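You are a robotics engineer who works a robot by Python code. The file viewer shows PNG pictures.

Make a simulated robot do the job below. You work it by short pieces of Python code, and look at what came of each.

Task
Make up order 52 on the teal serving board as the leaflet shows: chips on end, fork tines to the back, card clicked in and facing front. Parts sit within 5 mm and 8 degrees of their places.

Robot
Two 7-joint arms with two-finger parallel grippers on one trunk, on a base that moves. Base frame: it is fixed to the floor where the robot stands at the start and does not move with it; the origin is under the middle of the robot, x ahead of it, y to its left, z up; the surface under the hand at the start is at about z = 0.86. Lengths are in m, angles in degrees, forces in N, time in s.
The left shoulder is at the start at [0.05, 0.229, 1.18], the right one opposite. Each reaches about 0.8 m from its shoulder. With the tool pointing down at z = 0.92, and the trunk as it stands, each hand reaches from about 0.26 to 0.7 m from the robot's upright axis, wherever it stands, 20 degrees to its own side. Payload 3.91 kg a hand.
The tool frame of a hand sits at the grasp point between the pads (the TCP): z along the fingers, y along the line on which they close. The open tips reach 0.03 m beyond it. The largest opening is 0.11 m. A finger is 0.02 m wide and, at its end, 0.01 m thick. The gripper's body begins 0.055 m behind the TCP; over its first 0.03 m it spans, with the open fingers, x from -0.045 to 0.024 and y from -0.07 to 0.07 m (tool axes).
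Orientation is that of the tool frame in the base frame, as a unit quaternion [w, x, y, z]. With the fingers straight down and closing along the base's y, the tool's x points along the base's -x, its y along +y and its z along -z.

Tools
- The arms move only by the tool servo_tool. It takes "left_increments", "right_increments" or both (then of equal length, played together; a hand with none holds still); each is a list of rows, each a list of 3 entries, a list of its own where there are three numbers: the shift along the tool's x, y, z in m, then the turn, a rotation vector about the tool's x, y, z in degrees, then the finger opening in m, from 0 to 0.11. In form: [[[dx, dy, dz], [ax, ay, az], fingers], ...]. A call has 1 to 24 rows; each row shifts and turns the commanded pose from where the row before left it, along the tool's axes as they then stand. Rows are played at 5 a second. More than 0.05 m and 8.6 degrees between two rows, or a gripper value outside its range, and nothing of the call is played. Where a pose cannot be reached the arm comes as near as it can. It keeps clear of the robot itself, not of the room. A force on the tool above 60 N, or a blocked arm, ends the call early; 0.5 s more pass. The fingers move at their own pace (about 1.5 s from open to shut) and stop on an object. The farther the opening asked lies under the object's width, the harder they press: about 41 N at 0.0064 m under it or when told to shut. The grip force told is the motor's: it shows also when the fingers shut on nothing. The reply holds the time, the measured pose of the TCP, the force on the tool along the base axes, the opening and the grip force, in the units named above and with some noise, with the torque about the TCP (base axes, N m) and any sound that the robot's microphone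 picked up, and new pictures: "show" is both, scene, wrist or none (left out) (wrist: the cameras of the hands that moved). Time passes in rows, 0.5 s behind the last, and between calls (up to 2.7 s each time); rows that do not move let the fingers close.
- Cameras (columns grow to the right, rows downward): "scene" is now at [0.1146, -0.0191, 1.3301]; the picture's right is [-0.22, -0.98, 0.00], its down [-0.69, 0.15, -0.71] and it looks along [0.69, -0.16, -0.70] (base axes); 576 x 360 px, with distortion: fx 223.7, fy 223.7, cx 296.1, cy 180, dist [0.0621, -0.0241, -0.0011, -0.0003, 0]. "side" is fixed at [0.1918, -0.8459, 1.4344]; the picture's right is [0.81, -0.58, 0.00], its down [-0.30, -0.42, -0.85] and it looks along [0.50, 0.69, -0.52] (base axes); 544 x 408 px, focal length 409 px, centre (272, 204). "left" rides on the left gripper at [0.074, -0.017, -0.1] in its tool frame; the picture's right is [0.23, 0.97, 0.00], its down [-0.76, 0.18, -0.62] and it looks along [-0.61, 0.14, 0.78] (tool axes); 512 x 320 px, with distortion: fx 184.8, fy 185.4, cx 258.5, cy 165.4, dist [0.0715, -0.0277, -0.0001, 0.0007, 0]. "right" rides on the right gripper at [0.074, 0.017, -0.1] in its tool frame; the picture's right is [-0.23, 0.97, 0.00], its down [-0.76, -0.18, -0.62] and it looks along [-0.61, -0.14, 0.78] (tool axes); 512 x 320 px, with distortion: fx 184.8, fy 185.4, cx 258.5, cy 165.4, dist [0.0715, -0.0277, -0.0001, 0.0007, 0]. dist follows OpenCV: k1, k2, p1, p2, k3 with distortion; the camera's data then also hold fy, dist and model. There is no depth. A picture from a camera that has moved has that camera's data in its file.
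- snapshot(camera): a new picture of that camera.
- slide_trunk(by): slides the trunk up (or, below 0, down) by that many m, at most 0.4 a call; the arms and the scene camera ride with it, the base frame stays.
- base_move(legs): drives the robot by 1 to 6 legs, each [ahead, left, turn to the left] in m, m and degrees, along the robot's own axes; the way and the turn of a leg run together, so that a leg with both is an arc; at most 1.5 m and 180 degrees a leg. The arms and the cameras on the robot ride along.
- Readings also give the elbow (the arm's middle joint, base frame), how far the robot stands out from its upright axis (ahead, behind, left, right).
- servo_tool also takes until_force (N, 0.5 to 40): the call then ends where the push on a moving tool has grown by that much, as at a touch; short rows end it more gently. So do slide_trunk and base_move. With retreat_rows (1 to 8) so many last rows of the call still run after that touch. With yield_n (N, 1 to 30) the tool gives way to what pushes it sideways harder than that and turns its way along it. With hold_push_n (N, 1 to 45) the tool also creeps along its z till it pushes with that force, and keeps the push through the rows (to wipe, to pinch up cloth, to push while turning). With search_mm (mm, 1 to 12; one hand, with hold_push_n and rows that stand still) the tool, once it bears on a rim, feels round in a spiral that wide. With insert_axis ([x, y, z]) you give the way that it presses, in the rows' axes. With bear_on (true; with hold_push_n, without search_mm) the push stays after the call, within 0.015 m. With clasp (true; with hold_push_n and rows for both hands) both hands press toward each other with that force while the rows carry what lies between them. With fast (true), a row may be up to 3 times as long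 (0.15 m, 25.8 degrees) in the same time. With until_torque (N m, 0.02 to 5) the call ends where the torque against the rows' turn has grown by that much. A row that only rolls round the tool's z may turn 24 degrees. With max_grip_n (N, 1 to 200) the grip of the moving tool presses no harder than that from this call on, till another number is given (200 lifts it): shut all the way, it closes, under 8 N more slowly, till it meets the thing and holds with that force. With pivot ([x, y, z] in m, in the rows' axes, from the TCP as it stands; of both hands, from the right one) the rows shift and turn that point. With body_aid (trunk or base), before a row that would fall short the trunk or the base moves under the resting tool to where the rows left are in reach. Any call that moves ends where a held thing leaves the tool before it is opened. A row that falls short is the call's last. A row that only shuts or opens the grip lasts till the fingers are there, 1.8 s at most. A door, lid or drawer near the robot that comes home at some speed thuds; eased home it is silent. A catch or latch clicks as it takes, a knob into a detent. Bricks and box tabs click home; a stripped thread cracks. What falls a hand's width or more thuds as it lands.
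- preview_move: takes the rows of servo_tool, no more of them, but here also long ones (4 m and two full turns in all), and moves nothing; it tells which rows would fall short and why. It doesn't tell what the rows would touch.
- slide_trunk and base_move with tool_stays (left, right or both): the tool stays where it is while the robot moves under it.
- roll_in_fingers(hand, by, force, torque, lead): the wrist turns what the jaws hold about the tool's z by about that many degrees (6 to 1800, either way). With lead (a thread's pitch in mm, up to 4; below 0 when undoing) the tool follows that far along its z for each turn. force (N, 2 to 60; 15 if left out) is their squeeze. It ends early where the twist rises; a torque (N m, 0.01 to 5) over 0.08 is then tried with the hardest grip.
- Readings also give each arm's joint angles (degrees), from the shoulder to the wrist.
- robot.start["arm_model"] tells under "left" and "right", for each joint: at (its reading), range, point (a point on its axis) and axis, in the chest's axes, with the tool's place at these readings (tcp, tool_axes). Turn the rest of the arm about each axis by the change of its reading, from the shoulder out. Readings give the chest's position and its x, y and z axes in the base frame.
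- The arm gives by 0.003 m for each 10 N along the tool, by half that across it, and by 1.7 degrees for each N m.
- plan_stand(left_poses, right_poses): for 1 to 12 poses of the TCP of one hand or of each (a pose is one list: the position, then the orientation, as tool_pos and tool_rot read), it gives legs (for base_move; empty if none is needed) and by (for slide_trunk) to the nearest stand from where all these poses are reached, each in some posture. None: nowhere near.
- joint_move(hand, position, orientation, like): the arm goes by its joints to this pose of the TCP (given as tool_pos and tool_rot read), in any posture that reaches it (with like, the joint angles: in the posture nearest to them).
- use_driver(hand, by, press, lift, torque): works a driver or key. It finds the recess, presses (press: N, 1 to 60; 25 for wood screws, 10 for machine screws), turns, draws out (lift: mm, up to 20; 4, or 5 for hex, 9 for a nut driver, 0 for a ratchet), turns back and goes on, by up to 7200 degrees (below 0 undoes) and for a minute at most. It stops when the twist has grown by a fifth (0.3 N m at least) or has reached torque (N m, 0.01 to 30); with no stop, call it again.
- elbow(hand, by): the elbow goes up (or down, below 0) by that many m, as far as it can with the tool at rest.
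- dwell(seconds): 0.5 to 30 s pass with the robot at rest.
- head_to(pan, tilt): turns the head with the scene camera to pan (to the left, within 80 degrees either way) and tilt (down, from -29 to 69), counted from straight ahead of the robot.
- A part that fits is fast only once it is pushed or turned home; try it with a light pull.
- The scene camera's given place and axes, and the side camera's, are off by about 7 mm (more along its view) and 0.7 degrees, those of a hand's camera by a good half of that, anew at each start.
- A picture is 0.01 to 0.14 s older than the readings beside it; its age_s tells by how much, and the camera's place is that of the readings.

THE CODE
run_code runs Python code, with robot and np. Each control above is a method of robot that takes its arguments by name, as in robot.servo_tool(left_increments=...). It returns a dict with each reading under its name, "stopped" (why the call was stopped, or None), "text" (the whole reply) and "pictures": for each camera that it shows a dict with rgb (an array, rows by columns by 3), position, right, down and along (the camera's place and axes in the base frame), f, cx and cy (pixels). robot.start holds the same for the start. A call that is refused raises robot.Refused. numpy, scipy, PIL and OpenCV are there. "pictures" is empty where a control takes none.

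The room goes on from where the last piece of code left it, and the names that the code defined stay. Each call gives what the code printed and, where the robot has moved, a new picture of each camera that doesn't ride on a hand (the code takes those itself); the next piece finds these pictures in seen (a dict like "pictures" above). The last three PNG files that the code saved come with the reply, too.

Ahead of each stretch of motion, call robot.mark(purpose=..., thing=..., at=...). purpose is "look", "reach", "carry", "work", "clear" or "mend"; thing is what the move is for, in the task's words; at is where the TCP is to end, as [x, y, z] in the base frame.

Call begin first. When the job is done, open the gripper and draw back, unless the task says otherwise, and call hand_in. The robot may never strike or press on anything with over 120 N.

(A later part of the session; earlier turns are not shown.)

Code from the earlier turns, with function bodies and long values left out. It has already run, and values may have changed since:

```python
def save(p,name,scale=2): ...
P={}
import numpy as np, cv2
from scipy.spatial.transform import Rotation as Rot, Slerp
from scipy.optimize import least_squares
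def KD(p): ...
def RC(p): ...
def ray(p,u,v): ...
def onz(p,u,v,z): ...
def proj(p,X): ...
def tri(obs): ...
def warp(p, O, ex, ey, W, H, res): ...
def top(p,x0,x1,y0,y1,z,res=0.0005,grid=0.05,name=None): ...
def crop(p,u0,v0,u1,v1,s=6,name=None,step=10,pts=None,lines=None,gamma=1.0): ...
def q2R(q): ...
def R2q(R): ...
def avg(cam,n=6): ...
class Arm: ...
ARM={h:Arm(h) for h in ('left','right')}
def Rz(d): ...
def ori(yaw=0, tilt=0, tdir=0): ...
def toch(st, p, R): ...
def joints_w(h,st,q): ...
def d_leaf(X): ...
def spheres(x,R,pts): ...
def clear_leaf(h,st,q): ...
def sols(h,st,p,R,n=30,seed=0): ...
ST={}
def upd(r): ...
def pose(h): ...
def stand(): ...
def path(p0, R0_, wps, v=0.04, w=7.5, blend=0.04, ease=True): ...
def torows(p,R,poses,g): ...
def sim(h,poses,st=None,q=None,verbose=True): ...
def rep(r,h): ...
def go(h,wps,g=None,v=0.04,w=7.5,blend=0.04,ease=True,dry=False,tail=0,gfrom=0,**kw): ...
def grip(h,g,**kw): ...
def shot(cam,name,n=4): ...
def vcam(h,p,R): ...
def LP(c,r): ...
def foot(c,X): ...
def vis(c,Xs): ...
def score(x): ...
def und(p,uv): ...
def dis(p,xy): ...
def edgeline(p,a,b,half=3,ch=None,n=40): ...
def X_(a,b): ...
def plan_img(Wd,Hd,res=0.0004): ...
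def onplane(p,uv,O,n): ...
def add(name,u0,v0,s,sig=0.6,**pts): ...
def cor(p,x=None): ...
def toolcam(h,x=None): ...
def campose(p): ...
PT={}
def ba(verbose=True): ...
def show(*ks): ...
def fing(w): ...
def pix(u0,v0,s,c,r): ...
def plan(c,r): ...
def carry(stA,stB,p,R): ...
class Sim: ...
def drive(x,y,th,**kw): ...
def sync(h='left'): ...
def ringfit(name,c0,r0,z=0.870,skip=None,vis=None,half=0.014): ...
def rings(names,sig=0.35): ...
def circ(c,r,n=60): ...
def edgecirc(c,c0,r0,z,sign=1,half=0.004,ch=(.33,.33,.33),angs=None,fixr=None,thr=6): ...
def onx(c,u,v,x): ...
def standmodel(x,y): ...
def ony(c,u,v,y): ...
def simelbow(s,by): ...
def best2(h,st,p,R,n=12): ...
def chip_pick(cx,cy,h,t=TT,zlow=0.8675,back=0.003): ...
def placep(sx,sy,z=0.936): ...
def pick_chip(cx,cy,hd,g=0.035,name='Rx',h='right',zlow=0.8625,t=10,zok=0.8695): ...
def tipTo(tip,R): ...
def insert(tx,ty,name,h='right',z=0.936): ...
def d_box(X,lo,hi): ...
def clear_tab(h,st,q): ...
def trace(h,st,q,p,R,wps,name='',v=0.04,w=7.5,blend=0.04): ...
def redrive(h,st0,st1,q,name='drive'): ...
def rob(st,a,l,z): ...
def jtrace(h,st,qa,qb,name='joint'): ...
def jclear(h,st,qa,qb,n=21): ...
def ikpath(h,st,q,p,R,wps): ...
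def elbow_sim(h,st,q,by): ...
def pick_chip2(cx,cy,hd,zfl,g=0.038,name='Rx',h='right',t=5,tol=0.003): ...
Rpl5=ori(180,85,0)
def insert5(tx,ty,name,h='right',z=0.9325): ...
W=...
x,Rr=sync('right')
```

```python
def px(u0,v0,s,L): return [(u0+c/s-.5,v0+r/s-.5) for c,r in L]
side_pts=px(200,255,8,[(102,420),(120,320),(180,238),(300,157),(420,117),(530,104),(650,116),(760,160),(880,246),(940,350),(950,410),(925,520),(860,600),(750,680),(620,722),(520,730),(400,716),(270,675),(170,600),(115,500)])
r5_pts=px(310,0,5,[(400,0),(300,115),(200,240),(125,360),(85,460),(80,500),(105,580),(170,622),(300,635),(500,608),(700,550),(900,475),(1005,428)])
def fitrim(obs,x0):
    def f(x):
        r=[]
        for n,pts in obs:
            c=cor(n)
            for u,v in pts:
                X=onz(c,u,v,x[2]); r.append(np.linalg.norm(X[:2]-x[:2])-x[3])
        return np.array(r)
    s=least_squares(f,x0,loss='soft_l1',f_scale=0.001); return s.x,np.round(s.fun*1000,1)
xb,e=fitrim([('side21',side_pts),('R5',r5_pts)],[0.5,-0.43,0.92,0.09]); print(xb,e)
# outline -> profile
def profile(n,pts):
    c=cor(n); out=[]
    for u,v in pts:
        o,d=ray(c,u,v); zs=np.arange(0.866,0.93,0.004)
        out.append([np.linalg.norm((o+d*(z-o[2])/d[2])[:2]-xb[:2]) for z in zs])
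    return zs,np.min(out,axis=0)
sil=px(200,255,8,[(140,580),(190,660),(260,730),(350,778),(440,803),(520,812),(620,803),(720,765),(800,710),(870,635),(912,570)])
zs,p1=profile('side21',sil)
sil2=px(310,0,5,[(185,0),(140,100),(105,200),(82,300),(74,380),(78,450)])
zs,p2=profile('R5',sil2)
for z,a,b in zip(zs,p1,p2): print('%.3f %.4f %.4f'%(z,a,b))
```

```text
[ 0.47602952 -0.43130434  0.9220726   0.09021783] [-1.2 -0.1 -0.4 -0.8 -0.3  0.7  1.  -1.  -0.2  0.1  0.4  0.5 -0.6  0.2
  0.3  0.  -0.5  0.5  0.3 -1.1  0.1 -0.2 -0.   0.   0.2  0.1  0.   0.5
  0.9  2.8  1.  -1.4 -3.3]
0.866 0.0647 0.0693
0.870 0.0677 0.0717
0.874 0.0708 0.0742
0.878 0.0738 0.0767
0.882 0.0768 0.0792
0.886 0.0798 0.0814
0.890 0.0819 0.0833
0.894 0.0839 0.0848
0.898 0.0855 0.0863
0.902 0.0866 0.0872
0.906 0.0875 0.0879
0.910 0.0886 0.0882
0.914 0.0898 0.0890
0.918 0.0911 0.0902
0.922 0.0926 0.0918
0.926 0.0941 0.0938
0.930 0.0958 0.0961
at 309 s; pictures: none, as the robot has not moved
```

```python
def dirv(a): return np.array([np.cos(np.radians(a)),np.sin(np.radians(a)),0])
BC=np.array([0.7007,0.5069,0]); BP=np.array([0.476,-0.4313,0])
def bowl_grip(c,phi,zrim,side=90,lean=11,depth=0.022):
    R=ori(phi+side,lean,phi+180); tip=np.array([c[0],c[1],zrim-depth])+0.0849*dirv(phi); return tip-R@[0,0,0.03],R
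def run_seq(S,verbose=True,side=90,phi=170):
    st0=np.array(stand()); q=np.radians(ST['right_joint angles']); x,Rr=pose('right'); up=np.array([0,0,1.])
    q,x,Rr=trace('right',st0,q,x,Rr,[(x+[-0.025,0,0.018],Rpl5),(np.array([0.70,0.10,1.0]),ori(180,65,0)),(np.array([0.62,-0.33,1.02]),ori(110 if side==-90 else 60,0,0))],'out')
    x,Rr=redrive('right',st0,S,q)
    p,R=bowl_grip(BP,phi,0.922,side)
    q,x,Rr=trace('right',S,q,x,Rr,[(p+0.08*up,R),(p,R)],'bowl')
    pm,Rm_=bowl_grip([0.64,-0.05],225,0.995,side); pn,Rn=bowl_grip([0.665,0.32],262,0.985,side); pp,Rp=bowl_grip(BC,270,0.924,side)
    q,x,Rr=trace('right',S,q,x,Rr,[(p+0.07*up,R),(pm,Rm_),(pn,Rn),(pp+0.04*up,Rp),(pp,Rp)],'bowlput')
    def pp_(name,q,x,Rr,a,Ra,b,Rb,via=(0.66,0.2,1.02)):
        Rv=Slerp([0,1],Rot.from_matrix([Rr,Ra]))(0.3).as_matrix()
        q,x,Rr=trace('right',S,q,x,Rr,[(x+0.08*up,Rr),(np.array(via),Rv),(tipTo(a,Ra)+0.08*up,Ra),(tipTo(a,Ra),Ra)],name)
        Rv=Slerp([0,1],Rot.from_matrix([Ra,Rb]))(0.7).as_matrix()
        return trace('right',S,q,x,Rr,[(x+0.08*up,Rr),(np.array(via),Rv),(tipTo(b,Rb)+0.08*up,Rb),(tipTo(b,Rb),Rb)],name+'put')
    q,x,Rr=pp_('avo',q,x,Rr,[0.609,-0.113,0.872],ori(33,0,0),BC+[-0.0358,-0.002,0.882],ori(180,0,0))
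    q,x,Rr=pp_('patty',q,x,Rr,[0.616,-0.49,0.875],ori(110,8,-70+0),BC+[0.024,-0.03,0.885],ori(110,8,110))
    q,x,Rr=pp_('rice',q,x,Rr,[0.693,-0.098,0.875],ori(60,12,60),BC+[0.0173,0.0319,0.885],ori(61,12,61))
    q,x,Rr=pp_('lime',q,x,Rr,[0.602,-0.2295,0.867],ori(45,8,45),BC+[0.024,-0.03,0.90],ori(110,8,110))
    q,x,Rr=pp_('green',q,x,Rr,[0.536,-0.2615,0.88],ori(90,0,0),[0.655,0.352,0.882],ori(90,0,0))
    q,x,Rr=pp_('red',q,x,Rr,[0.535,-0.057,0.88],ori(90,0,0),[0.655,0.196,0.882],ori(90,0,0),via=(0.62,0.08,1.0))
for S in [np.array([0.105,0.07,65,1.19]),np.array([0.105,0.13,65,1.27])]:
    print('=====',S); run_seq(S,side=-90)
```

```text
===== [ 0.105  0.07  65.     1.19 ]
out      n 19 err 0.0001 marg 7 table 0.043 leaf 0.042 q [ 53. 123. -68. 113. 104. -74. -79.] elb [ 0.362 -0.463  1.288] rob [-0.07 -0.5   0.1 ]
drive    right table 0.120 tcp [0.703 0.03  1.02 ]
bowl     n 17 err 0.2163 marg 1 table -0.003 leaf 0.231 q [ 158.  146.  -13.   90.  -18. -114. -171.] elb [ 0.446 -0.16   0.962] rob [-0.06 -0.41 -0.23]
bowlput  n 28 err 0.2696 marg 1 table 0.005 leaf 0.094 q [ 81.  55. -89.  71.  89. -71. -99.] elb [0.635 0.09  1.159] rob [ 0.24 -0.47 -0.03]
avo      n 25 err 0.0094 marg 1 table 0.002 leaf 0.089 q [  8. 133. -93. 124. 146. -10. -27.] elb [ 0.539 -0.109  1.385] rob [ 0.02 -0.47  0.19]
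avoput   n 27 err 0.0118 marg 1 table 0.012 leaf -0.020 q [  75.   25.  -68.   34.   70.  -87. -108.] elb [0.556 0.226 1.123] rob [ 0.33 -0.34 -0.07]
patty    n 31 err 0.0936 marg 1 table 0.005 leaf -0.015 q [ 134.  146.  -54.   55.   19.  -99. -161.] elb [ 0.424 -0.23   1.028] rob [-0.14 -0.42 -0.16]
pattyput n 30 err 0.1042 marg 1 table 0.015 leaf 0.032 q [  85.   34. -104.   35.  108.  -72.  -47.] elb [0.59  0.192 1.164] rob [ 0.32 -0.39 -0.03]
rice     n 21 err 0.0001 marg 1 table 0.005 leaf 0.041 q [ 103.  146. -108.  110.   82.  -73.  -30.] elb [ 0.406 -0.277  1.129] rob [-0.19 -0.42 -0.06]
riceput  n 22 err 0.0001 marg 1 table 0.015 leaf -0.031 q [ 82.  22. -94.  20.  94. -69.   2.] elb [0.544 0.244 1.148] rob [ 0.34 -0.32 -0.04]
lime     n 25 err 0.0970 marg 1 table -0.003 leaf -0.016 q [  39.  140. -125.  111.  162.  -19.  -80.] elb [ 0.463 -0.209  1.358] rob [-0.1  -0.44  0.17]
limeput  n 24 err 0.0968 marg 1 table 0.018 leaf 0.076 q [-65. 146.  20.  64. 148. -48. -48.] elb [0.589 0.168 1.284] rob [ 0.29 -0.4   0.09]
green    n 24 err 0.1702 marg 1 table 0.010 leaf 0.075 q [  34.  143. -130.  116.  156.  -17. -123.] elb [ 0.451 -0.197  1.381] rob [-0.1  -0.43  0.19]
greenput n 22 err 0.1012 marg 1 table 0.012 leaf 0.064 q [-57. 146.  10.  87. 138. -42. -16.] elb [0.585 0.152 1.315] rob [ 0.28 -0.4   0.13]
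red      n 17 err 0.0210 marg 1 table 0.010 leaf 0.048 q [ 20. 136. -94. 143.  67. -19.  -4.] elb [ 0.511 -0.144  1.387] rob [-0.02 -0.46  0.2 ]
redput   n 13 err 0.0188 marg 1 table 0.012 leaf 0.073 q [ 52.  89. -69. 111.  84. -75.  -2.] elb [ 0.624 -0.092  1.182] rob [ 0.07 -0.54 -0.01]
===== [ 0.105  0.13  65.     1.27 ]
out      n 19 err 0.0001 marg 7 table 0.043 leaf 0.042 q [ 53. 123. -68. 113. 104. -74. -79.] elb [ 0.362 -0.463  1.288] rob [-0.07 -0.5   0.1 ]
drive    right table 0.120 tcp [0.703 0.09  1.1  ]
bowl     n 19 err 0.1565 marg 1 table 0.066 leaf 0.205 q [  56.  146. -146.   87.  143.  -30. -117.] elb [ 0.408 -0.196  1.396] rob [-0.17 -0.41  0.13]
bowlput  n 29 err 0.1392 marg 1 table 0.030 leaf 0.094 q [ -65.  145.    3.   80.  163.  -25. -132.] elb [0.594 0.222 1.361] rob [ 0.29 -0.4   0.09]
avo      n 25 err 0.0001 marg 1 table 0.002 leaf 0.088 q [  22.  118. -113.  111.  163.   -6.  -52.] elb [ 0.565 -0.092  1.389] rob [-0.01 -0.51  0.12]
avoput   n 27 err 0.0802 marg 1 table 0.024 leaf 0.078 q [ -65.  146.   17.   81.  132.  -37. -101.] elb [0.59  0.228 1.363] rob [ 0.29 -0.4   0.09]
patty    n 29 err 0.0242 marg 1 table 0.011 leaf 0.082 q [ 113.  132. -146.    3.  129.  -65. -171.] elb [ 0.474 -0.183  1.177] rob [-0.13 -0.47 -0.09]
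pattyput n 30 err 0.5857 marg 1 table -0.048 leaf 0.185 q [ 169.  130. -146.    3.  114.  -88. -171.] elb [ 0.546 -0.043  1.078] rob [ 0.03 -0.47 -0.19]
rice     n 21 err 0.3802 marg 1 table -0.055 leaf 0.184 q [ 169.  141. -146.    3.  146.  -32. -171.] elb [ 0.505 -0.034  1.036] rob [ 0.02 -0.43 -0.23]
riceput  n 25 err 0.6237 marg 1 table -0.055 leaf 0.186 q [ 169.  128. -146.    3.  116.  -91. -110.] elb [ 0.552 -0.045  1.086] rob [ 0.03 -0.48 -0.18]
lime     n 24 err 0.2866 marg 1 table -0.040 leaf 0.186 q [ 169.  118. -146.    3.   60.  -78.  -71.] elb [ 0.582 -0.048  1.133] rob [ 0.04 -0.51 -0.14]
limeput  n 23 err 0.5713 marg 1 table -0.020 leaf 0.189 q [ 169.  118. -146.    3.  107.  -98. -144.] elb [ 0.581 -0.048  1.131] rob [ 0.04 -0.51 -0.14]
green    n 25 err 0.2889 marg 1 table -0.040 leaf 0.188 q [ 169.  120. -146.    3.   49.  -82. -112.] elb [ 0.577 -0.048  1.124] rob [ 0.04 -0.5  -0.15]
greenput n 21 err 0.4970 marg 1 table -0.040 leaf 0.187 q [ 169.  123. -146.    3.   99.  -92. -128.] elb [ 0.567 -0.047  1.108] rob [ 0.03 -0.49 -0.16]
red      n 15 err 0.2957 marg 1 table -0.040 leaf 0.188 q [ 169.  122. -146.    3.   66.  -88. -118.] elb [ 0.572 -0.048  1.116] rob [ 0.04 -0.5  -0.15]
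redput   n 16 err 0.3711 marg 1 table -0.039 leaf 0.188 q [ 169.  118. -146.    3.   89.  -92. -123.] elb [ 0.582 -0.048  1.132] rob [ 0.04 -0.51 -0.14]
at 309 s; pictures: none, as the robot has not moved
```

```python
def swivel_family(h,st,p,R,q0):
    A=ARM[h]; pc,Rc=toch(st,p,R); q,e=A.ik(pc,Rc,q0)
    if e>1e-3: return []
    out=[q]
    for sg in (1,-1):
        qq=q.copy(); prev=None
        for i in range(45):
            xx,RR,pp,ax=A.fk(qq,True); J=np.r_[np.cross(ax,xx-pp).T,ax.T]; n=np.linalg.svd(J)[2][-1]
            if prev is None: n=n*sg
            elif n@prev<0: n=-n
            prev=n; qn,e=A.ik(pc,Rc,qq+0.12*n,it=10)
            if e>1e-3 or np.linalg.norm(qn-qq)<0.03: break
            qq=qn; out.append(qq)
    return out
def marg(h,q): A=ARM[h]; return np.degrees(np.minimum(q-A.rng[:,0],A.rng[:,1]-q)).min()
def bestpose(h,st,p,R,q0):
    best=None
    for q in swivel_family(h,st,p,R,q0):
        x,Rr,pts=joints_w(h,st,q)
        if pts[3][2]<1.02: continue
        m=marg(h,q); l=clear_leaf(h,st,q); s=min(m/20,l/0.04,(np.degrees(q[3])-15)/15)
        if best is None or s>best[0]: best=(s,m,l,q,pts[3])
    return best
KR={'bowlput':bowl_grip(BC,270,0.96,-90),'avoput':(tipTo(BC+[-0.0358,-0.002,0.882],ori(180,15,90)),ori(180,15,90)),
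 'pattyput':(tipTo(BC+[0.024,-0.03,0.885],ori(110,10,110)),ori(110,10,110)),'riceput':(tipTo(BC+[0.0173,0.0319,0.885],ori(61,20,61)),ori(61,20,61)),
 'avo':(tipTo([0.609,-0.113,0.90],ori(33,0,0)),ori(33,0,0)),'rice':(tipTo([0.693,-0.098,0.9],ori(0,20,0)),ori(0,20,0)),'lime':(tipTo([0.602,-0.2295,0.88],ori(45,10,45)),ori(45,10,45)),
 'patty':(tipTo([0.616,-0.49,0.875],ori(-70,10,-70)),ori(-70,10,-70)),'green':(tipTo([0.536,-0.2615,0.9],ori(0,0,0)),ori(0,0,0)),'red':(tipTo([0.535,-0.057,0.9],ori(0,0,0)),ori(0,0,0))}
for S in [(0.105,0.19,45,1.19),(0.105,0.16,50,1.19),(0.105,0.14,55,1.19),(0.105,0.22,45,1.26)]:
    s=''
    for k,(p,R) in KR.items():
        b=bestpose('right',np.array(S),p,R,np.radians([60,70,-80,80,90,-70,0]))
        s+=' %s:'%k+('-' if b is None else '%.1f(z%.2f)'%(b[0],b[4][2]))
    print(S,s)
KL=dict(KR); KL.update(avoput=(tipTo(BC+[-0.0358,-0.002,0.882],ori(180,0,0)),ori(180,0,0)),pattyput=(tipTo(BC+[0.024,-0.03,0.885],ori(130,0,0)),ori(130,0,0)),riceput=(tipTo(BC+[0.0173,0.0319,0.885],ori(61,0,61)),ori(61,0,61)),
  bowl=bowl_grip(BP,100,0.922,-90),bowlput=bowl_grip(BC,270,0.96,-90),greenput=(tipTo([0.655,0.352,0.89],ori(90,0,0)),ori(90,0,0)))
for S in [(0.105,0.10,-45,1.28),(0.105,0.05,-45,1.28),(0.105,0.0,-45,1.28)]:
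    s=''
    for k,(p,R) in KL.items():
        b=bestpose('left',np.array(S),p,R,np.radians([110,70,-90,80,-90,70,0]))
        s+=' %s:'%k+('-' if b is None else '%.1f(z%.2f)'%(b[0],b[4][2]))
    print('L',S,s)
```

```text
(0.105, 0.19, 45, 1.19)  bowlput:2.2(z1.20) avoput:1.4(z1.19) pattyput:0.9(z1.20) riceput:0.8(z1.21) avo:1.0(z1.29) rice:1.2(z1.28) lime:0.8(z1.33) patty:0.5(z1.14) green:0.6(z1.37) red:0.5(z1.17)
(0.105, 0.16, 50, 1.19)  bowlput:2.2(z1.20) avoput:1.5(z1.19) pattyput:1.0(z1.19) riceput:0.9(z1.20) avo:0.8(z1.33) rice:1.0(z1.32) lime:0.6(z1.34) patty:1.1(z1.06) green:0.4(z1.38) red:0.3(z1.21)
(0.105, 0.14, 55, 1.19)  bowlput:2.2(z1.20) avoput:1.7(z1.18) pattyput:1.3(z1.19) riceput:1.0(z1.20) avo:0.6(z1.38) rice:0.8(z1.35) lime:0.4(z1.34) patty:1.1(z1.14) green:0.3(z1.38) red:0.2(z1.30)
(0.105, 0.22, 45, 1.26)  bowlput:2.4(z1.22) avoput:1.7(z1.21) pattyput:1.4(z1.22) riceput:1.4(z1.23) avo:1.4(z1.38) rice:1.6(z1.36) lime:1.2(z1.33) patty:- green:1.0(z1.37) red:0.9(z1.42)
L (0.105, 0.1, -45, 1.28)  bowlput:2.0(z1.32) avoput:1.9(z1.36) pattyput:2.3(z1.32) riceput:1.9(z1.30) avo:1.9(z1.24) rice:1.9(z1.23) lime:1.4(z1.18) patty:- green:1.5(z1.18) red:1.8(z1.24) bowl:0.9(z1.18) greenput:1.9(z1.37)
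L (0.105, 0.05, -45, 1.28)  bowlput:1.9(z1.34) avoput:2.0(z1.34) pattyput:2.4(z1.31) riceput:1.1(z1.28) avo:2.1(z1.23) rice:1.9(z1.23) lime:2.0(z1.21) patty:- green:2.1(z1.21) red:1.5(z1.22) bowl:1.5(z1.18) greenput:1.8(z1.37)
L (0.105, 0.0, -45, 1.28)  bowlput:1.8(z1.35) avoput:1.8(z1.31) pattyput:2.1(z1.29) riceput:-0.3(z1.19) avo:2.2(z1.23) rice:2.0(z1.23) lime:2.0(z1.22) patty:- green:2.1(z1.22) red:1.2(z1.21) bowl:2.0(z1.16) greenput:1.8(z1.37)
at 309 s; pictures: none, as the robot has not moved
```

```python
up=np.array([0,0,1.])
st0=np.array(stand()); x,Rr=sync('right'); q=np.radians(ST['right_joint angles'])
ppark=rob(st0,0.33,-0.20,1.09); Rpark=ori(st0[2]+110,0,0)
W_park=[(np.array([0.69,0.16,1.0]),ori(180,66,0)),(np.array([0.58,0.04,1.06]),ori(165,25,0)),(ppark,Rpark)]
q,x,Rr=trace('right',st0,q,x,Rr,[(x+[-0.025,0,0.018],Rpl5)]+W_park,'park',blend=0.03)
SLft=np.array([0.10,0.05,-45,1.28])
for t in np.linspace(0,1,8):
    s=np.array([*(st0[:3]*(1-t)+SLft[:3]*t),1.28]); print('%.3f/%.3f'%(clear_leaf('left',s,np.radians(ST['left_joint angles'])),clear_leaf('right',s,q)),end=' ')
print()
def run_left(S,eby=0.0,side=-90,phi=100,phiput=270):
    h='left'; q=np.radians(ST['left_joint angles']); x,Rr,_=joints_w(h,S,q)
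    if eby: q=elbow_sim(h,S,q,eby)
    p,R=bowl_grip(BP,phi,0.922,side)
    q,x,Rr=trace(h,S,q,x,Rr,[(p+0.08*up,R),(p,R)],'bowl')
    pm,Rm_=bowl_grip([0.63,-0.05],phi+0.5*(phiput-phi),0.995,side); pn,Rn=bowl_grip([0.665,0.32],phiput-15,0.985,side); pp,Rp=bowl_grip(BC,phiput,0.924,side)
    q,x,Rr=trace(h,S,q,x,Rr,[(p+0.07*up,R),(pm,Rm_),(pn,Rn),(pp+0.04*up,Rp),(pp,Rp)],'bowlput')
    return q,x,Rr
for eby in (0,0.08):
  for side,phi,phiput in [(-90,100,270),(-90,150,270),(-90,150,230),(90,100,180)]:
    print('--',eby,side,phi,phiput); run_left(SLft,eby,side,phi,phiput)
```

```text
park     n 15 err 0.0001 marg 1 table 0.043 leaf 0.022 q [  80.   53.  -59.  130.  101. -112.  -33.] elb [ 0.586 -0.238  1.166] rob [ 0.25 -0.47 -0.02]
0.221/0.171 0.166/0.244 0.123/0.311 0.077/0.378 0.066/0.443 0.074/0.504 0.084/0.561 0.101/0.612 
-- 0 -90 100 270
bowl     n 19 err 0.0000 marg 7 table 0.022 leaf 0.100 q [  70.    7.  -90.   66. -113.   70.  -63.] elb [ 0.515 -0.018  1.173] rob [ 0.34  0.25 -0.11]
bowlput  n 30 err 0.0000 marg 16 table 0.024 leaf 0.047 q [  56.  105. -100.   84.  -87.   53.   25.] elb [0.476 0.429 1.311] rob [-0.    0.53  0.03]
-- 0 -90 150 270
bowl     n 13 err 0.0000 marg 7 table 0.022 leaf 0.103 q [  71.  -12.  -93.   48. -116.   76.  -10.] elb [ 0.437 -0.083  1.181] rob [ 0.33  0.14 -0.1 ]
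bowlput  n 26 err 0.0000 marg 12 table 0.024 leaf 0.054 q [  60.  105. -103.   84.  -88.   54.   25.] elb [0.473 0.431 1.308] rob [-0.01  0.53  0.03]
-- 0 -90 150 230
bowl     n 13 err 0.0000 marg 7 table 0.022 leaf 0.103 q [  71.  -12.  -93.   48. -116.   76.  -10.] elb [ 0.437 -0.083  1.181] rob [ 0.33  0.14 -0.1 ]
bowlput  n 26 err 0.0000 marg 8 table 0.024 leaf 0.002 q [  64.  118. -112.   98.  -97.   42.   -9.] elb [0.412 0.461 1.33 ] rob [-0.07  0.51  0.05]
-- 0 90 100 180
bowl     n 13 err 0.0000 marg 7 table 0.022 leaf 0.101 q [  64.    6.  -79.   66. -121.   76.  114.] elb [ 0.505 -0.012  1.146] rob [ 0.33  0.24 -0.13]
bowlput  n 26 err 0.0001 marg 6 table 0.024 leaf -0.026 q [  61.  124. -120.   90.  -61.   27.   81.] elb [0.386 0.466 1.349] rob [-0.09  0.5   0.07]
-- 0.08 -90 100 270
elbow    q [113.  55. -91. 136. -79.  92.  71.] elb [0.595 0.224 1.353] table 0.286
bowl     n 19 err 0.0000 marg 9 table 0.022 leaf 0.147 q [  79.    6. -106.   66.  -99.   61.  -60.] elb [ 0.52  -0.031  1.217] rob [ 0.35  0.24 -0.06]
bowlput  n 30 err 0.0000 marg 16 table 0.024 leaf 0.040 q [  93.  109. -123.   84.  -99.   65.   25.] elb [0.447 0.448 1.264] rob [-0.04  0.53 -0.02]
-- 0.08 -90 150 270
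elbow    q [113.  55. -91. 136. -79.  92.  71.] elb [0.595 0.224 1.353] table 0.286
bowl     n 13 err 0.0001 marg 9 table 0.022 leaf 0.150 q [  78.  -14. -108.   48. -100.   69.   -7.] elb [ 0.438 -0.093  1.214] rob [ 0.34  0.14 -0.07]
bowlput  n 26 err 0.0000 marg 11 table 0.024 leaf 0.033 q [ 100.  111. -125.   84. -102.   67.   24.] elb [0.441 0.451 1.253] rob [-0.04  0.52 -0.03]
-- 0.08 -90 150 230
elbow    q [113.  55. -91. 136. -79.  92.  71.] elb [0.595 0.224 1.353] table 0.286
bowl     n 13 err 0.0001 marg 9 table 0.022 leaf 0.150 q [  78.  -14. -108.   48. -100.   69.   -7.] elb [ 0.438 -0.093  1.214] rob [ 0.34  0.14 -0.07]
bowlput  n 26 err 0.0000 marg 8 table 0.024 leaf -0.010 q [ 100.  128. -122.   98. -112.   63.  -16.] elb [0.353 0.479 1.239] rob [-0.12  0.48 -0.04]
-- 0.08 90 100 180
elbow    q [113.  55. -91. 136. -79.  92.  71.] elb [0.595 0.224 1.353] table 0.286
bowl     n 13 err 0.0000 marg 10 table 0.022 leaf 0.148 q [  78.    6. -104.   66. -100.   62.  120.] elb [ 0.52  -0.029  1.213] rob [ 0.35  0.24 -0.07]
bowlput  n 26 err 0.0000 marg 6 table 0.024 leaf -0.026 q [  93.  136. -120.   90.  -92.   51.   90.] elb [0.309 0.486 1.259] rob [-0.16  0.46 -0.02]
at 309 s; pictures: none, as the robot has not moved
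```

```python
x,Rr=sync('right'); q=np.radians(ST['right_joint angles'])
ppark=rob(st0,0.36,-0.23,1.02); Rpark=ori(st0[2]+110,10,st0[2])
W_park=[(np.array([0.705,0.14,0.985]),ori(180,70,0)),(np.array([0.62,0.03,1.02]),ori(165,35,5)),(ppark,Rpark)]
qpk,x,Rr=trace('right',st0,q,x,Rr,[(x+[-0.025,0,0.018],Rpl5)]+W_park,'park',blend=0.03)
h='left'; S=SLft
q,x,Rr=run_left(S,0,-90,140,270)
def pp_(name,S,q,x,Rr,a,Ra,b,Rb,via=(0.68,0.22,1.0),S2=None):
    Rv=Slerp([0,1],Rot.from_matrix([Rr,Ra]))(0.4).as_matrix()
    if S2 is not None:
        q,x,Rr=trace(h,S,q,x,Rr,[(x+0.08*up,Rr),(np.array(via),Rv),(np.array([0.66,-0.2,1.0]),Ra)],name+'0')
        x,Rr=redrive(h,S,S2,q)
        q,x,Rr=trace(h,S2,q,x,Rr,[(tipTo(a,Ra)+0.06*up,Ra),(tipTo(a,Ra),Ra),(tipTo(a,Ra)+0.08*up,Ra)],name)
        x,Rr=redrive(h,S2,S,q); pre=[]
    else:
        q,x,Rr=trace(h,S,q,x,Rr,[(x+0.08*up,Rr),(np.array(via),Rv),(tipTo(a,Ra)+0.08*up,Ra),(tipTo(a,Ra),Ra)],name); pre=[(x+0.08*up,Rr)]
    Rv=Slerp([0,1],Rot.from_matrix([Ra,Rb]))(0.7).as_matrix()
    return trace(h,S,q,x,Rr,pre+[(np.array(via),Rv),(tipTo(b,Rb)+0.075*up,Rb),(tipTo(b,Rb),Rb)],name+'put')
q,x,Rr=pp_('avo',S,q,x,Rr,[0.609,-0.113,0.872],ori(123,0,0),BC+[-0.0358,-0.002,0.882],ori(90,0,0))
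q,x,Rr=pp_('patty',S,q,x,Rr,[0.616,-0.49,0.875],ori(90,0,0),BC+[0.024,-0.03,0.885],ori(129,0,0),S2=np.array([0.10,-0.17,-45,1.28]))
q,x,Rr=pp_('rice',S,q,x,Rr,[0.693,-0.098,0.875],ori(60,0,60),BC+[0.0173,0.0319,0.885],ori(61,0,61))
q,x,Rr=pp_('lime',S,q,x,Rr,[0.602,-0.2295,0.867],ori(90,0,45),BC+[0.024,-0.03,0.90],ori(129,0,110))
q,x,Rr=pp_('green',S,q,x,Rr,[0.536,-0.2615,0.88],ori(90,0,0),[0.655,0.352,0.882],ori(90,0,0),via=(0.65,0.15,1.0))
q,x,Rr=pp_('red',S,q,x,Rr,[0.535,-0.057,0.88],ori(90,0,0),[0.655,0.196,0.882],ori(90,0,0),via=(0.62,0.08,1.0))
q,x,Rr=pp_('fork',S,q,x,Rr,[0.61,-0.33,0.867],ori(90,0,0),[0.68,0.1265,0.87],ori(180,0,0),via=(0.64,0.0,1.0))
```

```text
park     n 15 err 0.0001 marg 1 table 0.043 leaf 0.040 q [  49.   54.  -39.  134.   73. -113.  -47.] elb [ 0.556 -0.268  1.074] rob [ 0.21 -0.47 -0.12]
bowl     n 14 err 0.0000 marg 7 table 0.022 leaf 0.102 q [  71.   -7.  -93.   56. -117.   76.  -18.] elb [ 0.461 -0.067  1.178] rob [ 0.34  0.17 -0.1 ]
bowlput  n 26 err 0.0000 marg 17 table 0.024 leaf 0.053 q [  59.  105. -102.   84.  -88.   54.   25.] elb [0.473 0.431 1.308] rob [-0.01  0.53  0.03]
avo      n 19 err 0.0000 marg 30 table 0.002 leaf 0.041 q [  61.   45.  -83.   88. -110.   76.   33.] elb [0.588 0.176 1.171] rob [ 0.26  0.43 -0.11]
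avoput   n 21 err 0.0001 marg 23 table 0.012 leaf 0.035 q [  74.  111. -124.   70.  -61.   48.  -99.] elb [0.441 0.451 1.296] rob [-0.04  0.53  0.02]
patty0   n 21 err 0.0001 marg 26 table 0.034 leaf 0.045 q [  72.   31.  -75.   67. -106.   89.  -11.] elb [0.585 0.091 1.201] rob [ 0.31  0.37 -0.08]
drive    left table 0.100 tcp [ 0.66 -0.42  1.  ]
patty    n 8 err 0.0002 marg 27 table 0.019 leaf 0.306 q [  73.   17.  -77.   56. -108.   87.   -8.] elb [ 0.554 -0.196  1.196] rob [ 0.34  0.3  -0.08]
drive    left table 0.085 tcp [ 0.616 -0.27   0.985]
pattyput n 23 err 0.0001 marg 26 table 0.015 leaf 0.042 q [  58.   99. -112.   59.  -50.   50.  -62.] elb [0.495 0.416 1.289] rob [0.02 0.54 0.01]
rice     n 20 err 0.0001 marg 29 table 0.005 leaf 0.039 q [  60.   44.  -74.   72. -109.   78.  -48.] elb [0.586 0.174 1.165] rob [ 0.26  0.43 -0.11]
riceput  n 22 err 0.0002 marg 14 table 0.015 leaf 0.041 q [  66.   95. -133.   43.  -30.   53. -148.] elb [0.505 0.407 1.272] rob [ 0.03  0.54 -0.01]
lime     n 25 err 0.0002 marg 23 table -0.003 leaf 0.032 q [  61.   22.  -75.   62. -115.   81.   -6.] elb [0.551 0.062 1.143] rob [ 0.31  0.33 -0.14]
limeput  n 24 err 0.0000 marg 24 table 0.018 leaf 0.028 q [  52.  101. -105.   61.  -51.   51.  -61.] elb [0.491 0.418 1.3  ] rob [0.02 0.54 0.02]
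green    n 25 err 0.0001 marg 19 table 0.010 leaf 0.017 q [  60.   16.  -72.   67. -120.   86.    3.] elb [0.532 0.038 1.132] rob [ 0.31  0.3  -0.15]
greenput n 21 err 0.0000 marg 19 table 0.012 leaf 0.020 q [ 39. 107. -92.  96. -77.  38. -62.] elb [0.479 0.422 1.335] rob [0.   0.53 0.06]
red      n 17 err 0.0000 marg 21 table 0.010 leaf -0.025 q [  41.   52.  -64.  111. -122.   86.    8.] elb [0.562 0.241 1.13 ] rob [ 0.19  0.46 -0.15]
redput   n 13 err 0.0000 marg 21 table 0.012 leaf -0.019 q [ 29.  94. -67. 106. -98.  53. -30.] elb [0.521 0.392 1.286] rob [0.06 0.54 0.01]
fork     n 19 err 0.0180 marg 1 table -0.002 leaf 0.006 q [  71.  -11.  -67.    3. -118.   72.  -30.] elb [ 0.444 -0.081  1.188] rob [ 0.34  0.15 -0.09]
forkput  n 18 err 0.1844 marg 1 table -0.020 leaf 0.064 q [  59.   34.  -22.    3. -140.   83.    8.] elb [0.581 0.132 1.161] rob [ 0.28  0.4  -0.12]
at 309 s; pictures: none, as the robot has not moved
```

```python
x,Rr=sync('right'); q=np.radians(ST['right_joint angles'])
ppark=rob(st0,0.38,-0.22,1.0); Rpark=ori(165,25,40)
W_park=[(np.array([0.705,0.14,0.985]),ori(180,70,0)),(np.array([0.62,0.04,1.005]),ori(170,40,10)),(ppark,Rpark)]
qpk,_,_=trace('right',st0,q,x,Rr,[(x+[-0.025,0,0.018],Rpl5)]+W_park,'park',blend=0.03)
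print(ppark)
go('right',[(x+[-0.025,0,0.018],Rpl5)]+W_park,dry=True,blend=0.03)
```

```text
park     n 13 err 0.0001 marg 5 table 0.043 leaf 0.040 q [ 49.  59. -50. 139.  56. -97. -60.] elb [ 0.553 -0.292  1.088] rob [ 0.19 -0.49 -0.1 ]
[0.53211957 0.03621929 1.        ]
sim n 13 err 0.0001 marg 5 leaf 0.040 q [ 49.  59. -50. 139.  56. -97. -60.] elbow [ 0.553 -0.292  1.088]
every row is in reach
at 309 s; pictures: scene, side
```

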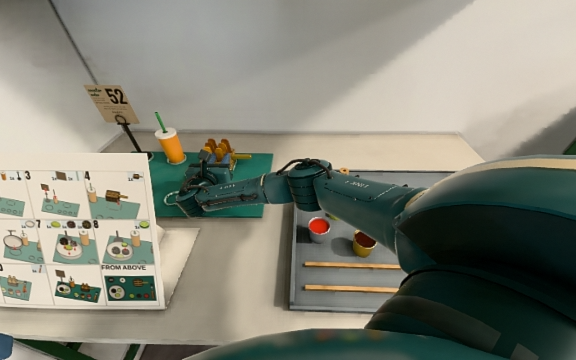

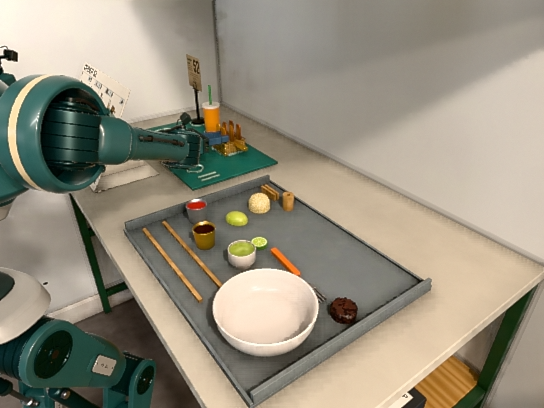

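```python
x,Rr=sync('right'); q=np.radians(ST['right_joint angles'])
ppark=rob(st0,0.37,-0.30,1.0); Rpark=ori(165,20,30)
W_park=[(np.array([0.705,0.14,0.985]),ori(180,70,0)),(np.array([0.63,0.02,1.005]),ori(170,40,10)),(ppark,Rpark)]
qpk,_,_=trace('right',st0,q,x,Rr,[(x+[-0.025,0,0.018],Rpl5)]+W_park,'park',blend=0.03)
r=go('right',[(x+[-0.025,0,0.018],Rpl5)],v=0.012)
sync('right'); shot('right','R61',6)
robot.mark(purpose='clear',thing='chip',at=[round(float(a),3) for a in ppark])
r=go('right',W_park,blend=0.03)
shot('scene','S23',8)
crop(P['R61'],150,20,400,220,4,'a.png'); crop(P['S23'],70,70,290,230,4,'b.png')
```

```text
park     n 13 err 0.0001 marg 7 table 0.043 leaf 0.040 q [ 50.  77. -50. 137.  67. -88. -70.] elb [ 0.528 -0.363  1.145] rob [ 0.12 -0.53 -0.04]
t 310.6 right pos [0.7382 0.2447 0.953 ] z [ 0.996 -0.006 -0.086] y [-0.006 -1.     0.003] F [0.6, -0.1, 0.0] T [0.01, -0.03, 0.01] w 0.0324 gf 0.0
   q [64.7, 12.5, -89.4, 60.4, -14.8, -88.8, -74.1] elb [0.5267, -0.0393, 1.0584] leaf 0.053 stand [ 9.9000e-02 -3.3000e-02  3.9205e+01  1.1900e+00] stop None ["right joints allow a turn about the tool's z of: [270.0, -120.0]", 'stops so far: 1, the hardest at 78 N']
   miss mm [2.3 0.5 1. ] deg 0.37
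t 313.5 right pos [ 0.5739 -0.0324  0.9966] z [ 0.299  0.177 -0.938] y [-0.22  -0.943 -0.248] F [-0.1, 0.5, -0.7] T [0.0, 0.0, -0.01] w 0.0324 gf 0.1
   q [50.7, 77.0, -51.4, 137.1, 65.9, -87.4, -69.4] elb [0.5308, -0.3655, 1.1484] leaf 0.210 stand [ 1.0000e-01 -3.3000e-02  3.9205e+01  1.1900e+00] stop None ["right joints allow a turn about the tool's z of: [260.0, -100.0]", 'stops so far: 1, the hardest at 78 N']
   miss mm [-1.  -0.3 -3.4] deg 0.41
at 314 s; pictures: scene, side, a.png, b.png
```

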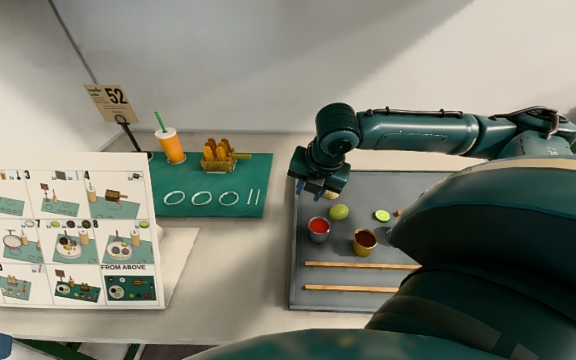

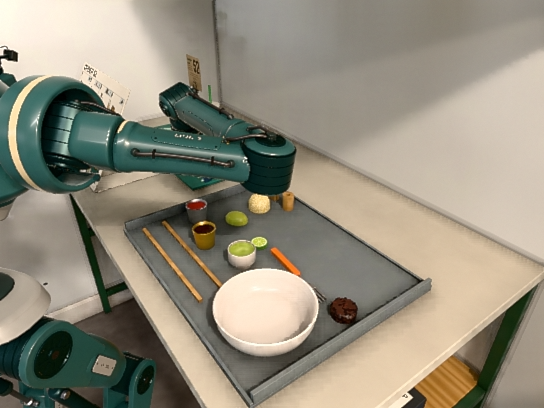

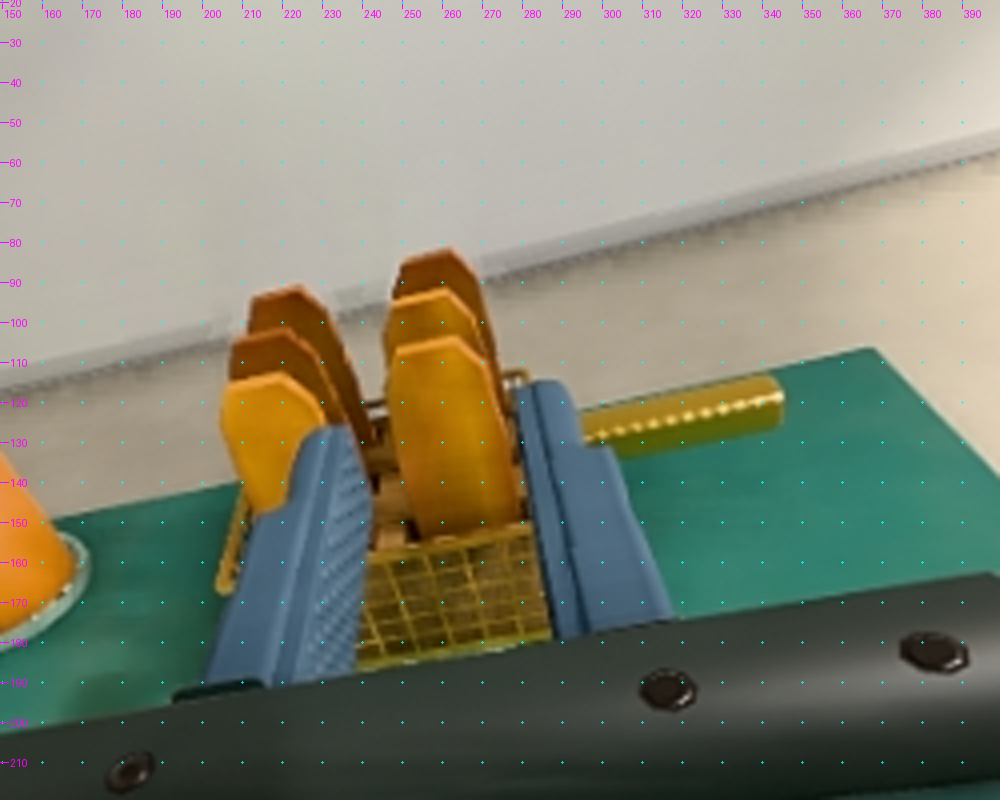

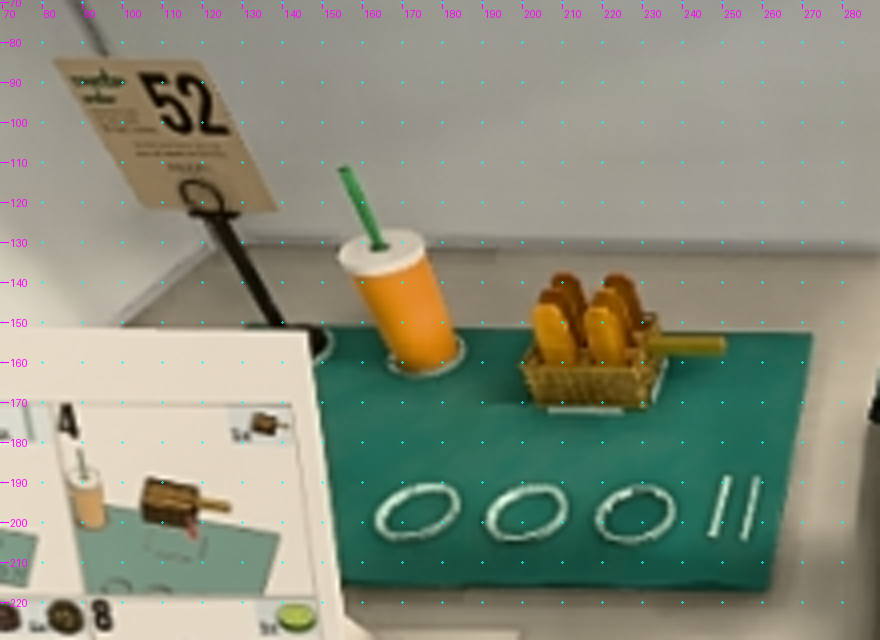

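```python
pb,Rb_=bowl_grip(BP,110,0.922,-90)
robot.mark(purpose='reach',thing='bowl',at=[round(float(a),3) for a in pb])
r=upd(robot.slide_trunk(by=0.088)); print(stand(),r['stopped'])
r=drive(0.097,0.05,-45); rep(r,'right')
r=upd(robot.head_to(pan=42,tilt=45))
x,Rr=sync('left'); print(x)
shot('scene','S24',6); crop(P['S24'],0,0,576,360,2,'a.png',step=0)
```

```text
(0.101, -0.0345, np.float64(39.20475003948255), 1.2786) None
t 319.2 left pos [ 0.4561 -0.0458  1.1846] z [ 0.131 -0.112 -0.985] y [-0.808 -0.587 -0.041] F [0.4, -0.7, -0.2] T [0.0, 0.01, 0.01] w 0.0698 gf 0.0
   q [84.9, 51.5, -61.7, 136.5, -84.6, 108.8, 73.5] elb [0.6013, 0.1997, 1.2686] leaf 0.096 stand [  0.094   0.052 -44.267   1.279] stop None ['stops so far: 1, the hardest at 78 N']
   xyh [0.0992, 0.0511, -44.2] out [0.405, 0.295, 0.529, 0.594]
t 319.2 right pos [ 0.1508 -0.4199  1.0844] z [ 0.207 -0.279 -0.938] y [-0.963  0.111 -0.246] F [0.3, -0.3, -0.2] T [0.02, 0.0, 0.04] w 0.0324 gf 0.0
   q [51.1, 77.3, -52.4, 137.2, 65.6, -86.9, -69.3] elb [-0.1845, -0.4134, 1.2358] leaf 0.617 stand [  0.094   0.052 -44.267   1.279] stop None ['stops so far: 1, the hardest at 78 N']
[ 0.45427445 -0.0461294   1.18525853]
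at 321 s; pictures: scene, side, a.png
```

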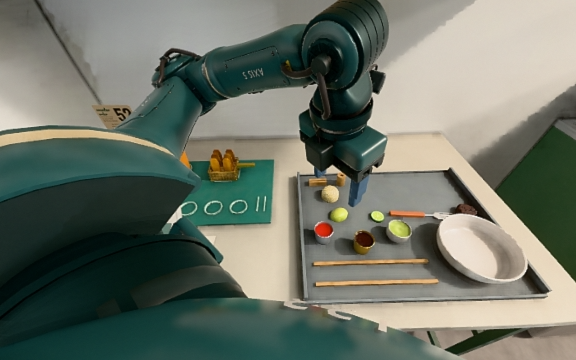

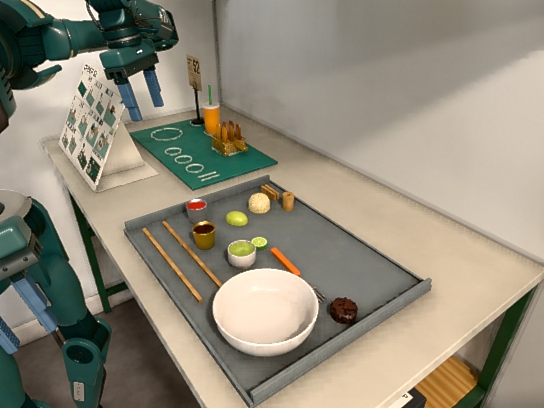

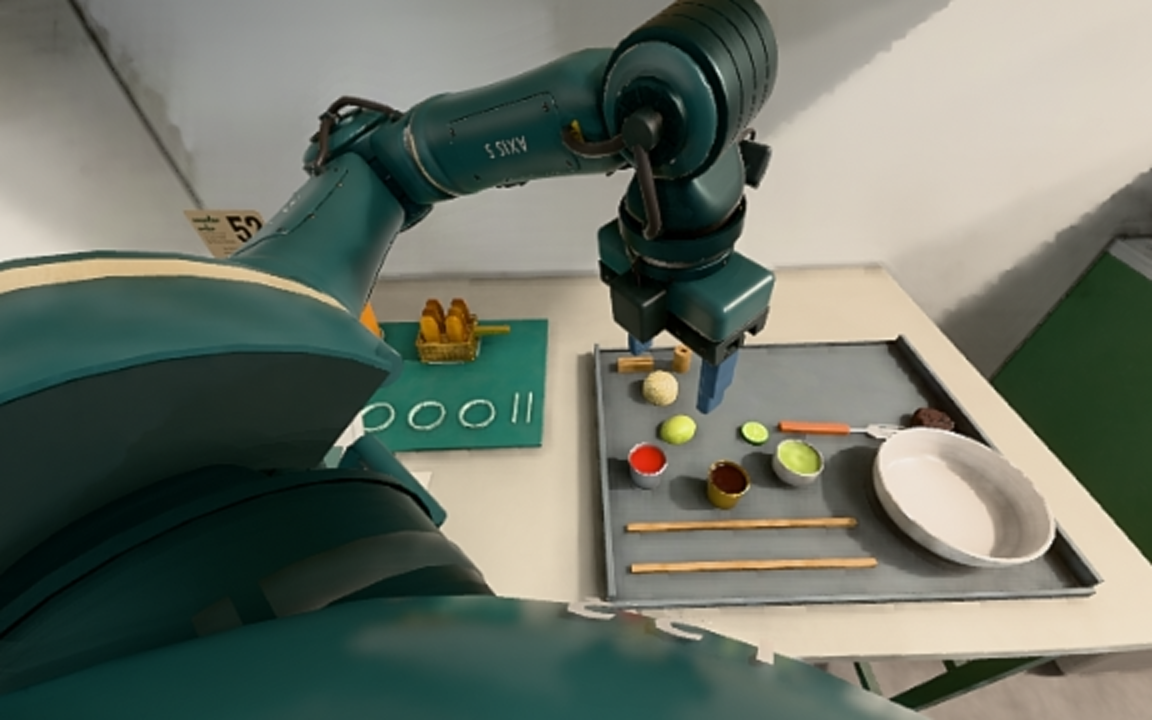

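```python
phi=120
pb,Rb_=bowl_grip(BP,phi,0.922,-90); zt=Rb_[:,2]
x,Rr=sync('left')
W=[(pb-zt*0.10,Rb_),(pb-zt*0.042,Rb_)]
go('left',W+[(pb,Rb_)],g=0.03,dry=True)
robot.mark(purpose='reach',thing='bowl',at=[round(float(a),3) for a in pb])
r=go('left',W,g=0.03)
x,Rr=sync('left'); print(x,Rr.round(3))
shot('left','L39',6); crop(P['L39'],0,0,512,320,2,'a.png',step=0,gamma=1.5)
top(cor('L39'),0.36,0.60,-0.54,-0.30,0.922,res=0.0003,grid=0.02,name='b.png')
```

```text
sim n 17 err 0.0000 marg 7 leaf 0.097 q [  70.    0.  -91.   63. -115.   73.  -40.] elbow [ 0.487 -0.036  1.174]
every row is in reach
t 324.8 left pos [ 0.4273 -0.3451  0.9701] z [ 0.096 -0.166 -0.981] y [-0.495  0.848 -0.192] F [0.4, -0.2, 0.4] T [0.03, -0.03, 0.03] w 0.03 gf 0.0
   q [76.2, 3.4, -93.4, 70.6, -110.8, 75.0, -35.1] elb [0.5088, -0.0302, 1.2042] leaf 0.178 stand [  0.095   0.05  -44.283   1.28 ] stop None ["left joints allow a turn about the tool's z of: [140.0, -230.0]", 'stops so far: 1, the hardest at 78 N']
   miss mm [ 0.6  0.8 -0.6] deg 0.28
[ 0.42776815 -0.34545356  0.97092537] [[-0.864 -0.495  0.098]
 [-0.504  0.847 -0.167]
 [-0.    -0.193 -0.981]]
at 325 s; pictures: scene, side, a.png, b.png
```

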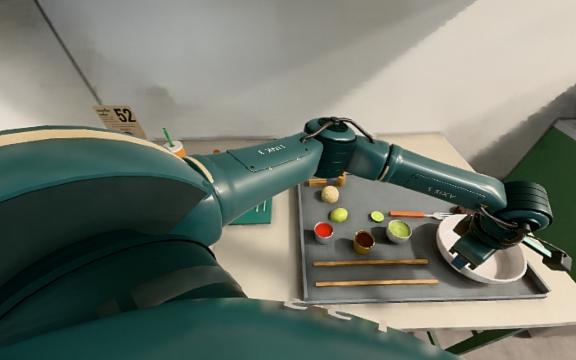

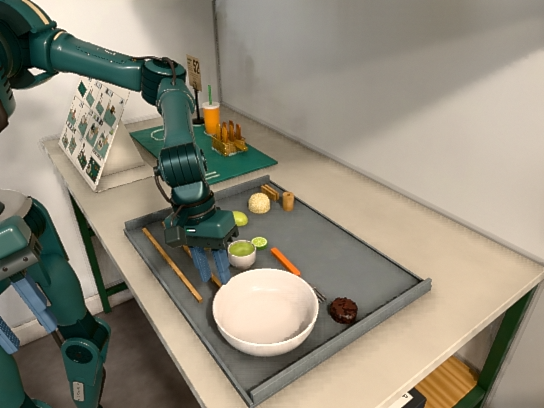

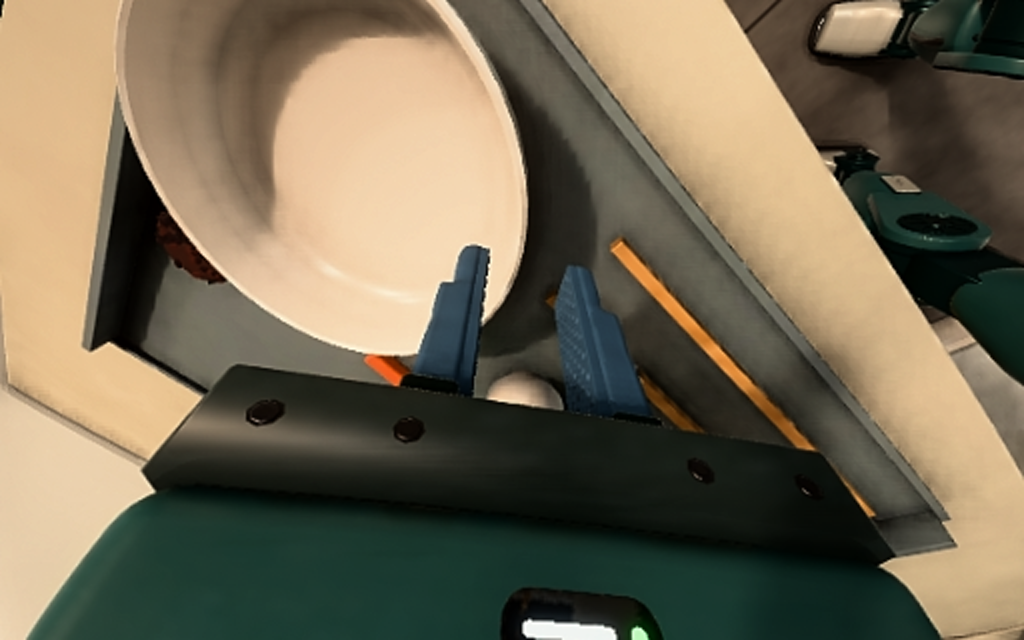

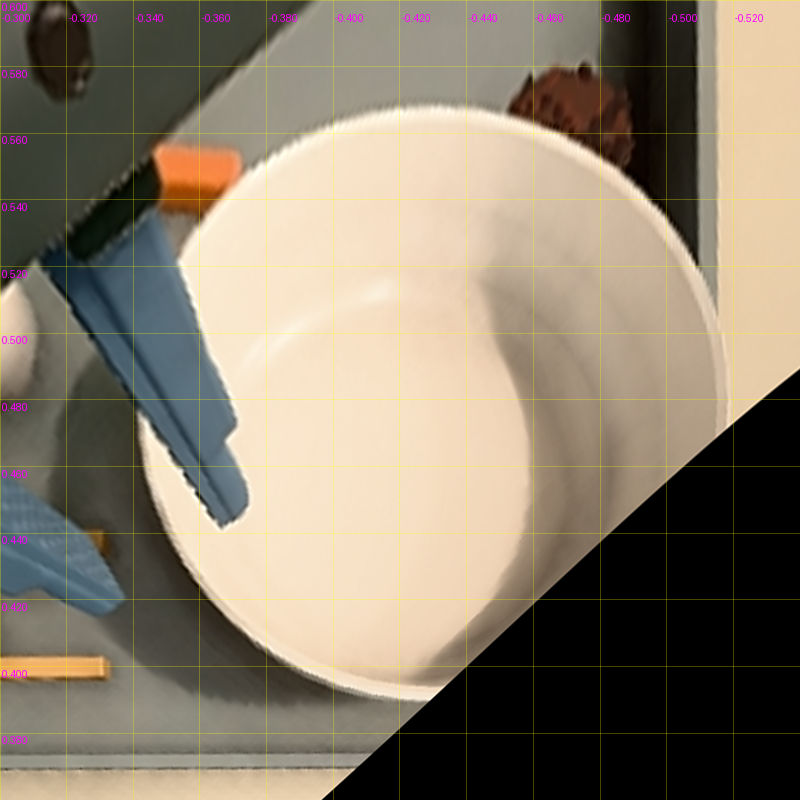

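```python
c=cor('L39')
for z in (0.918,0.922,0.926):
    print(z,edgecirc(c,[0.479,-0.430],0.0895,z,sign=-1,half=0.006,angs=np.r_[np.arange(-60,45,3),np.arange(100,180,3)]))
cb,rb,_,_=edgecirc(c,[0.479,-0.430],0.0895,0.922,sign=-1,half=0.006,angs=np.r_[np.arange(-60,45,3),np.arange(100,180,3)])
pb,Rb_=bowl_grip(cb,phi,0.922,-90,depth=0.023); pb=pb+(rb-0.0902)*dirv(phi); print(pb)
x,Rr=sync('left')
r=go('left',[(pb-Rb_[:,2]*0.028,Rb_),(pb,Rb_)],v=0.008,until_force=3,blend=0.005)
x,Rr=sync('left'); print(x)
shot('left','L40',6); crop(P['L40'],130,40,380,220,4,'a.png',gamma=1.5)
```

```text
0.918 (array([ 0.4821, -0.4314]), np.float64(0.0915), 61, 0.14)
0.922 (array([ 0.479 , -0.4301]), np.float64(0.0891), 60, 0.11)
0.926 (array([ 0.476 , -0.4288]), np.float64(0.0868), 60, 0.11)
[ 0.43423787 -0.35256971  0.92844882]
t 327.1 left pos [ 0.435  -0.3533  0.9288] z [ 0.094 -0.169 -0.981] y [-0.488  0.851 -0.193] F [0.3, 0.2, 0.3] T [-0.03, -0.01, -0.06] w 0.03 gf 0.1
   q [72.4, 0.7, -95.1, 62.6, -112.2, 70.1, -39.3] elb [0.4929, -0.0383, 1.1854] leaf 0.179 stand [  0.095   0.05  -44.283   1.28 ] stop None ["left joints allow a turn about the tool's z of: [130.0, -230.0]", 'stops so far: 1, the hardest at 78 N']
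   miss mm [ 0.8 -0.7  0.4] deg 0.27
[ 0.43593855 -0.3537742   0.9283195 ]
at 327 s; pictures: scene, side, a.png
```

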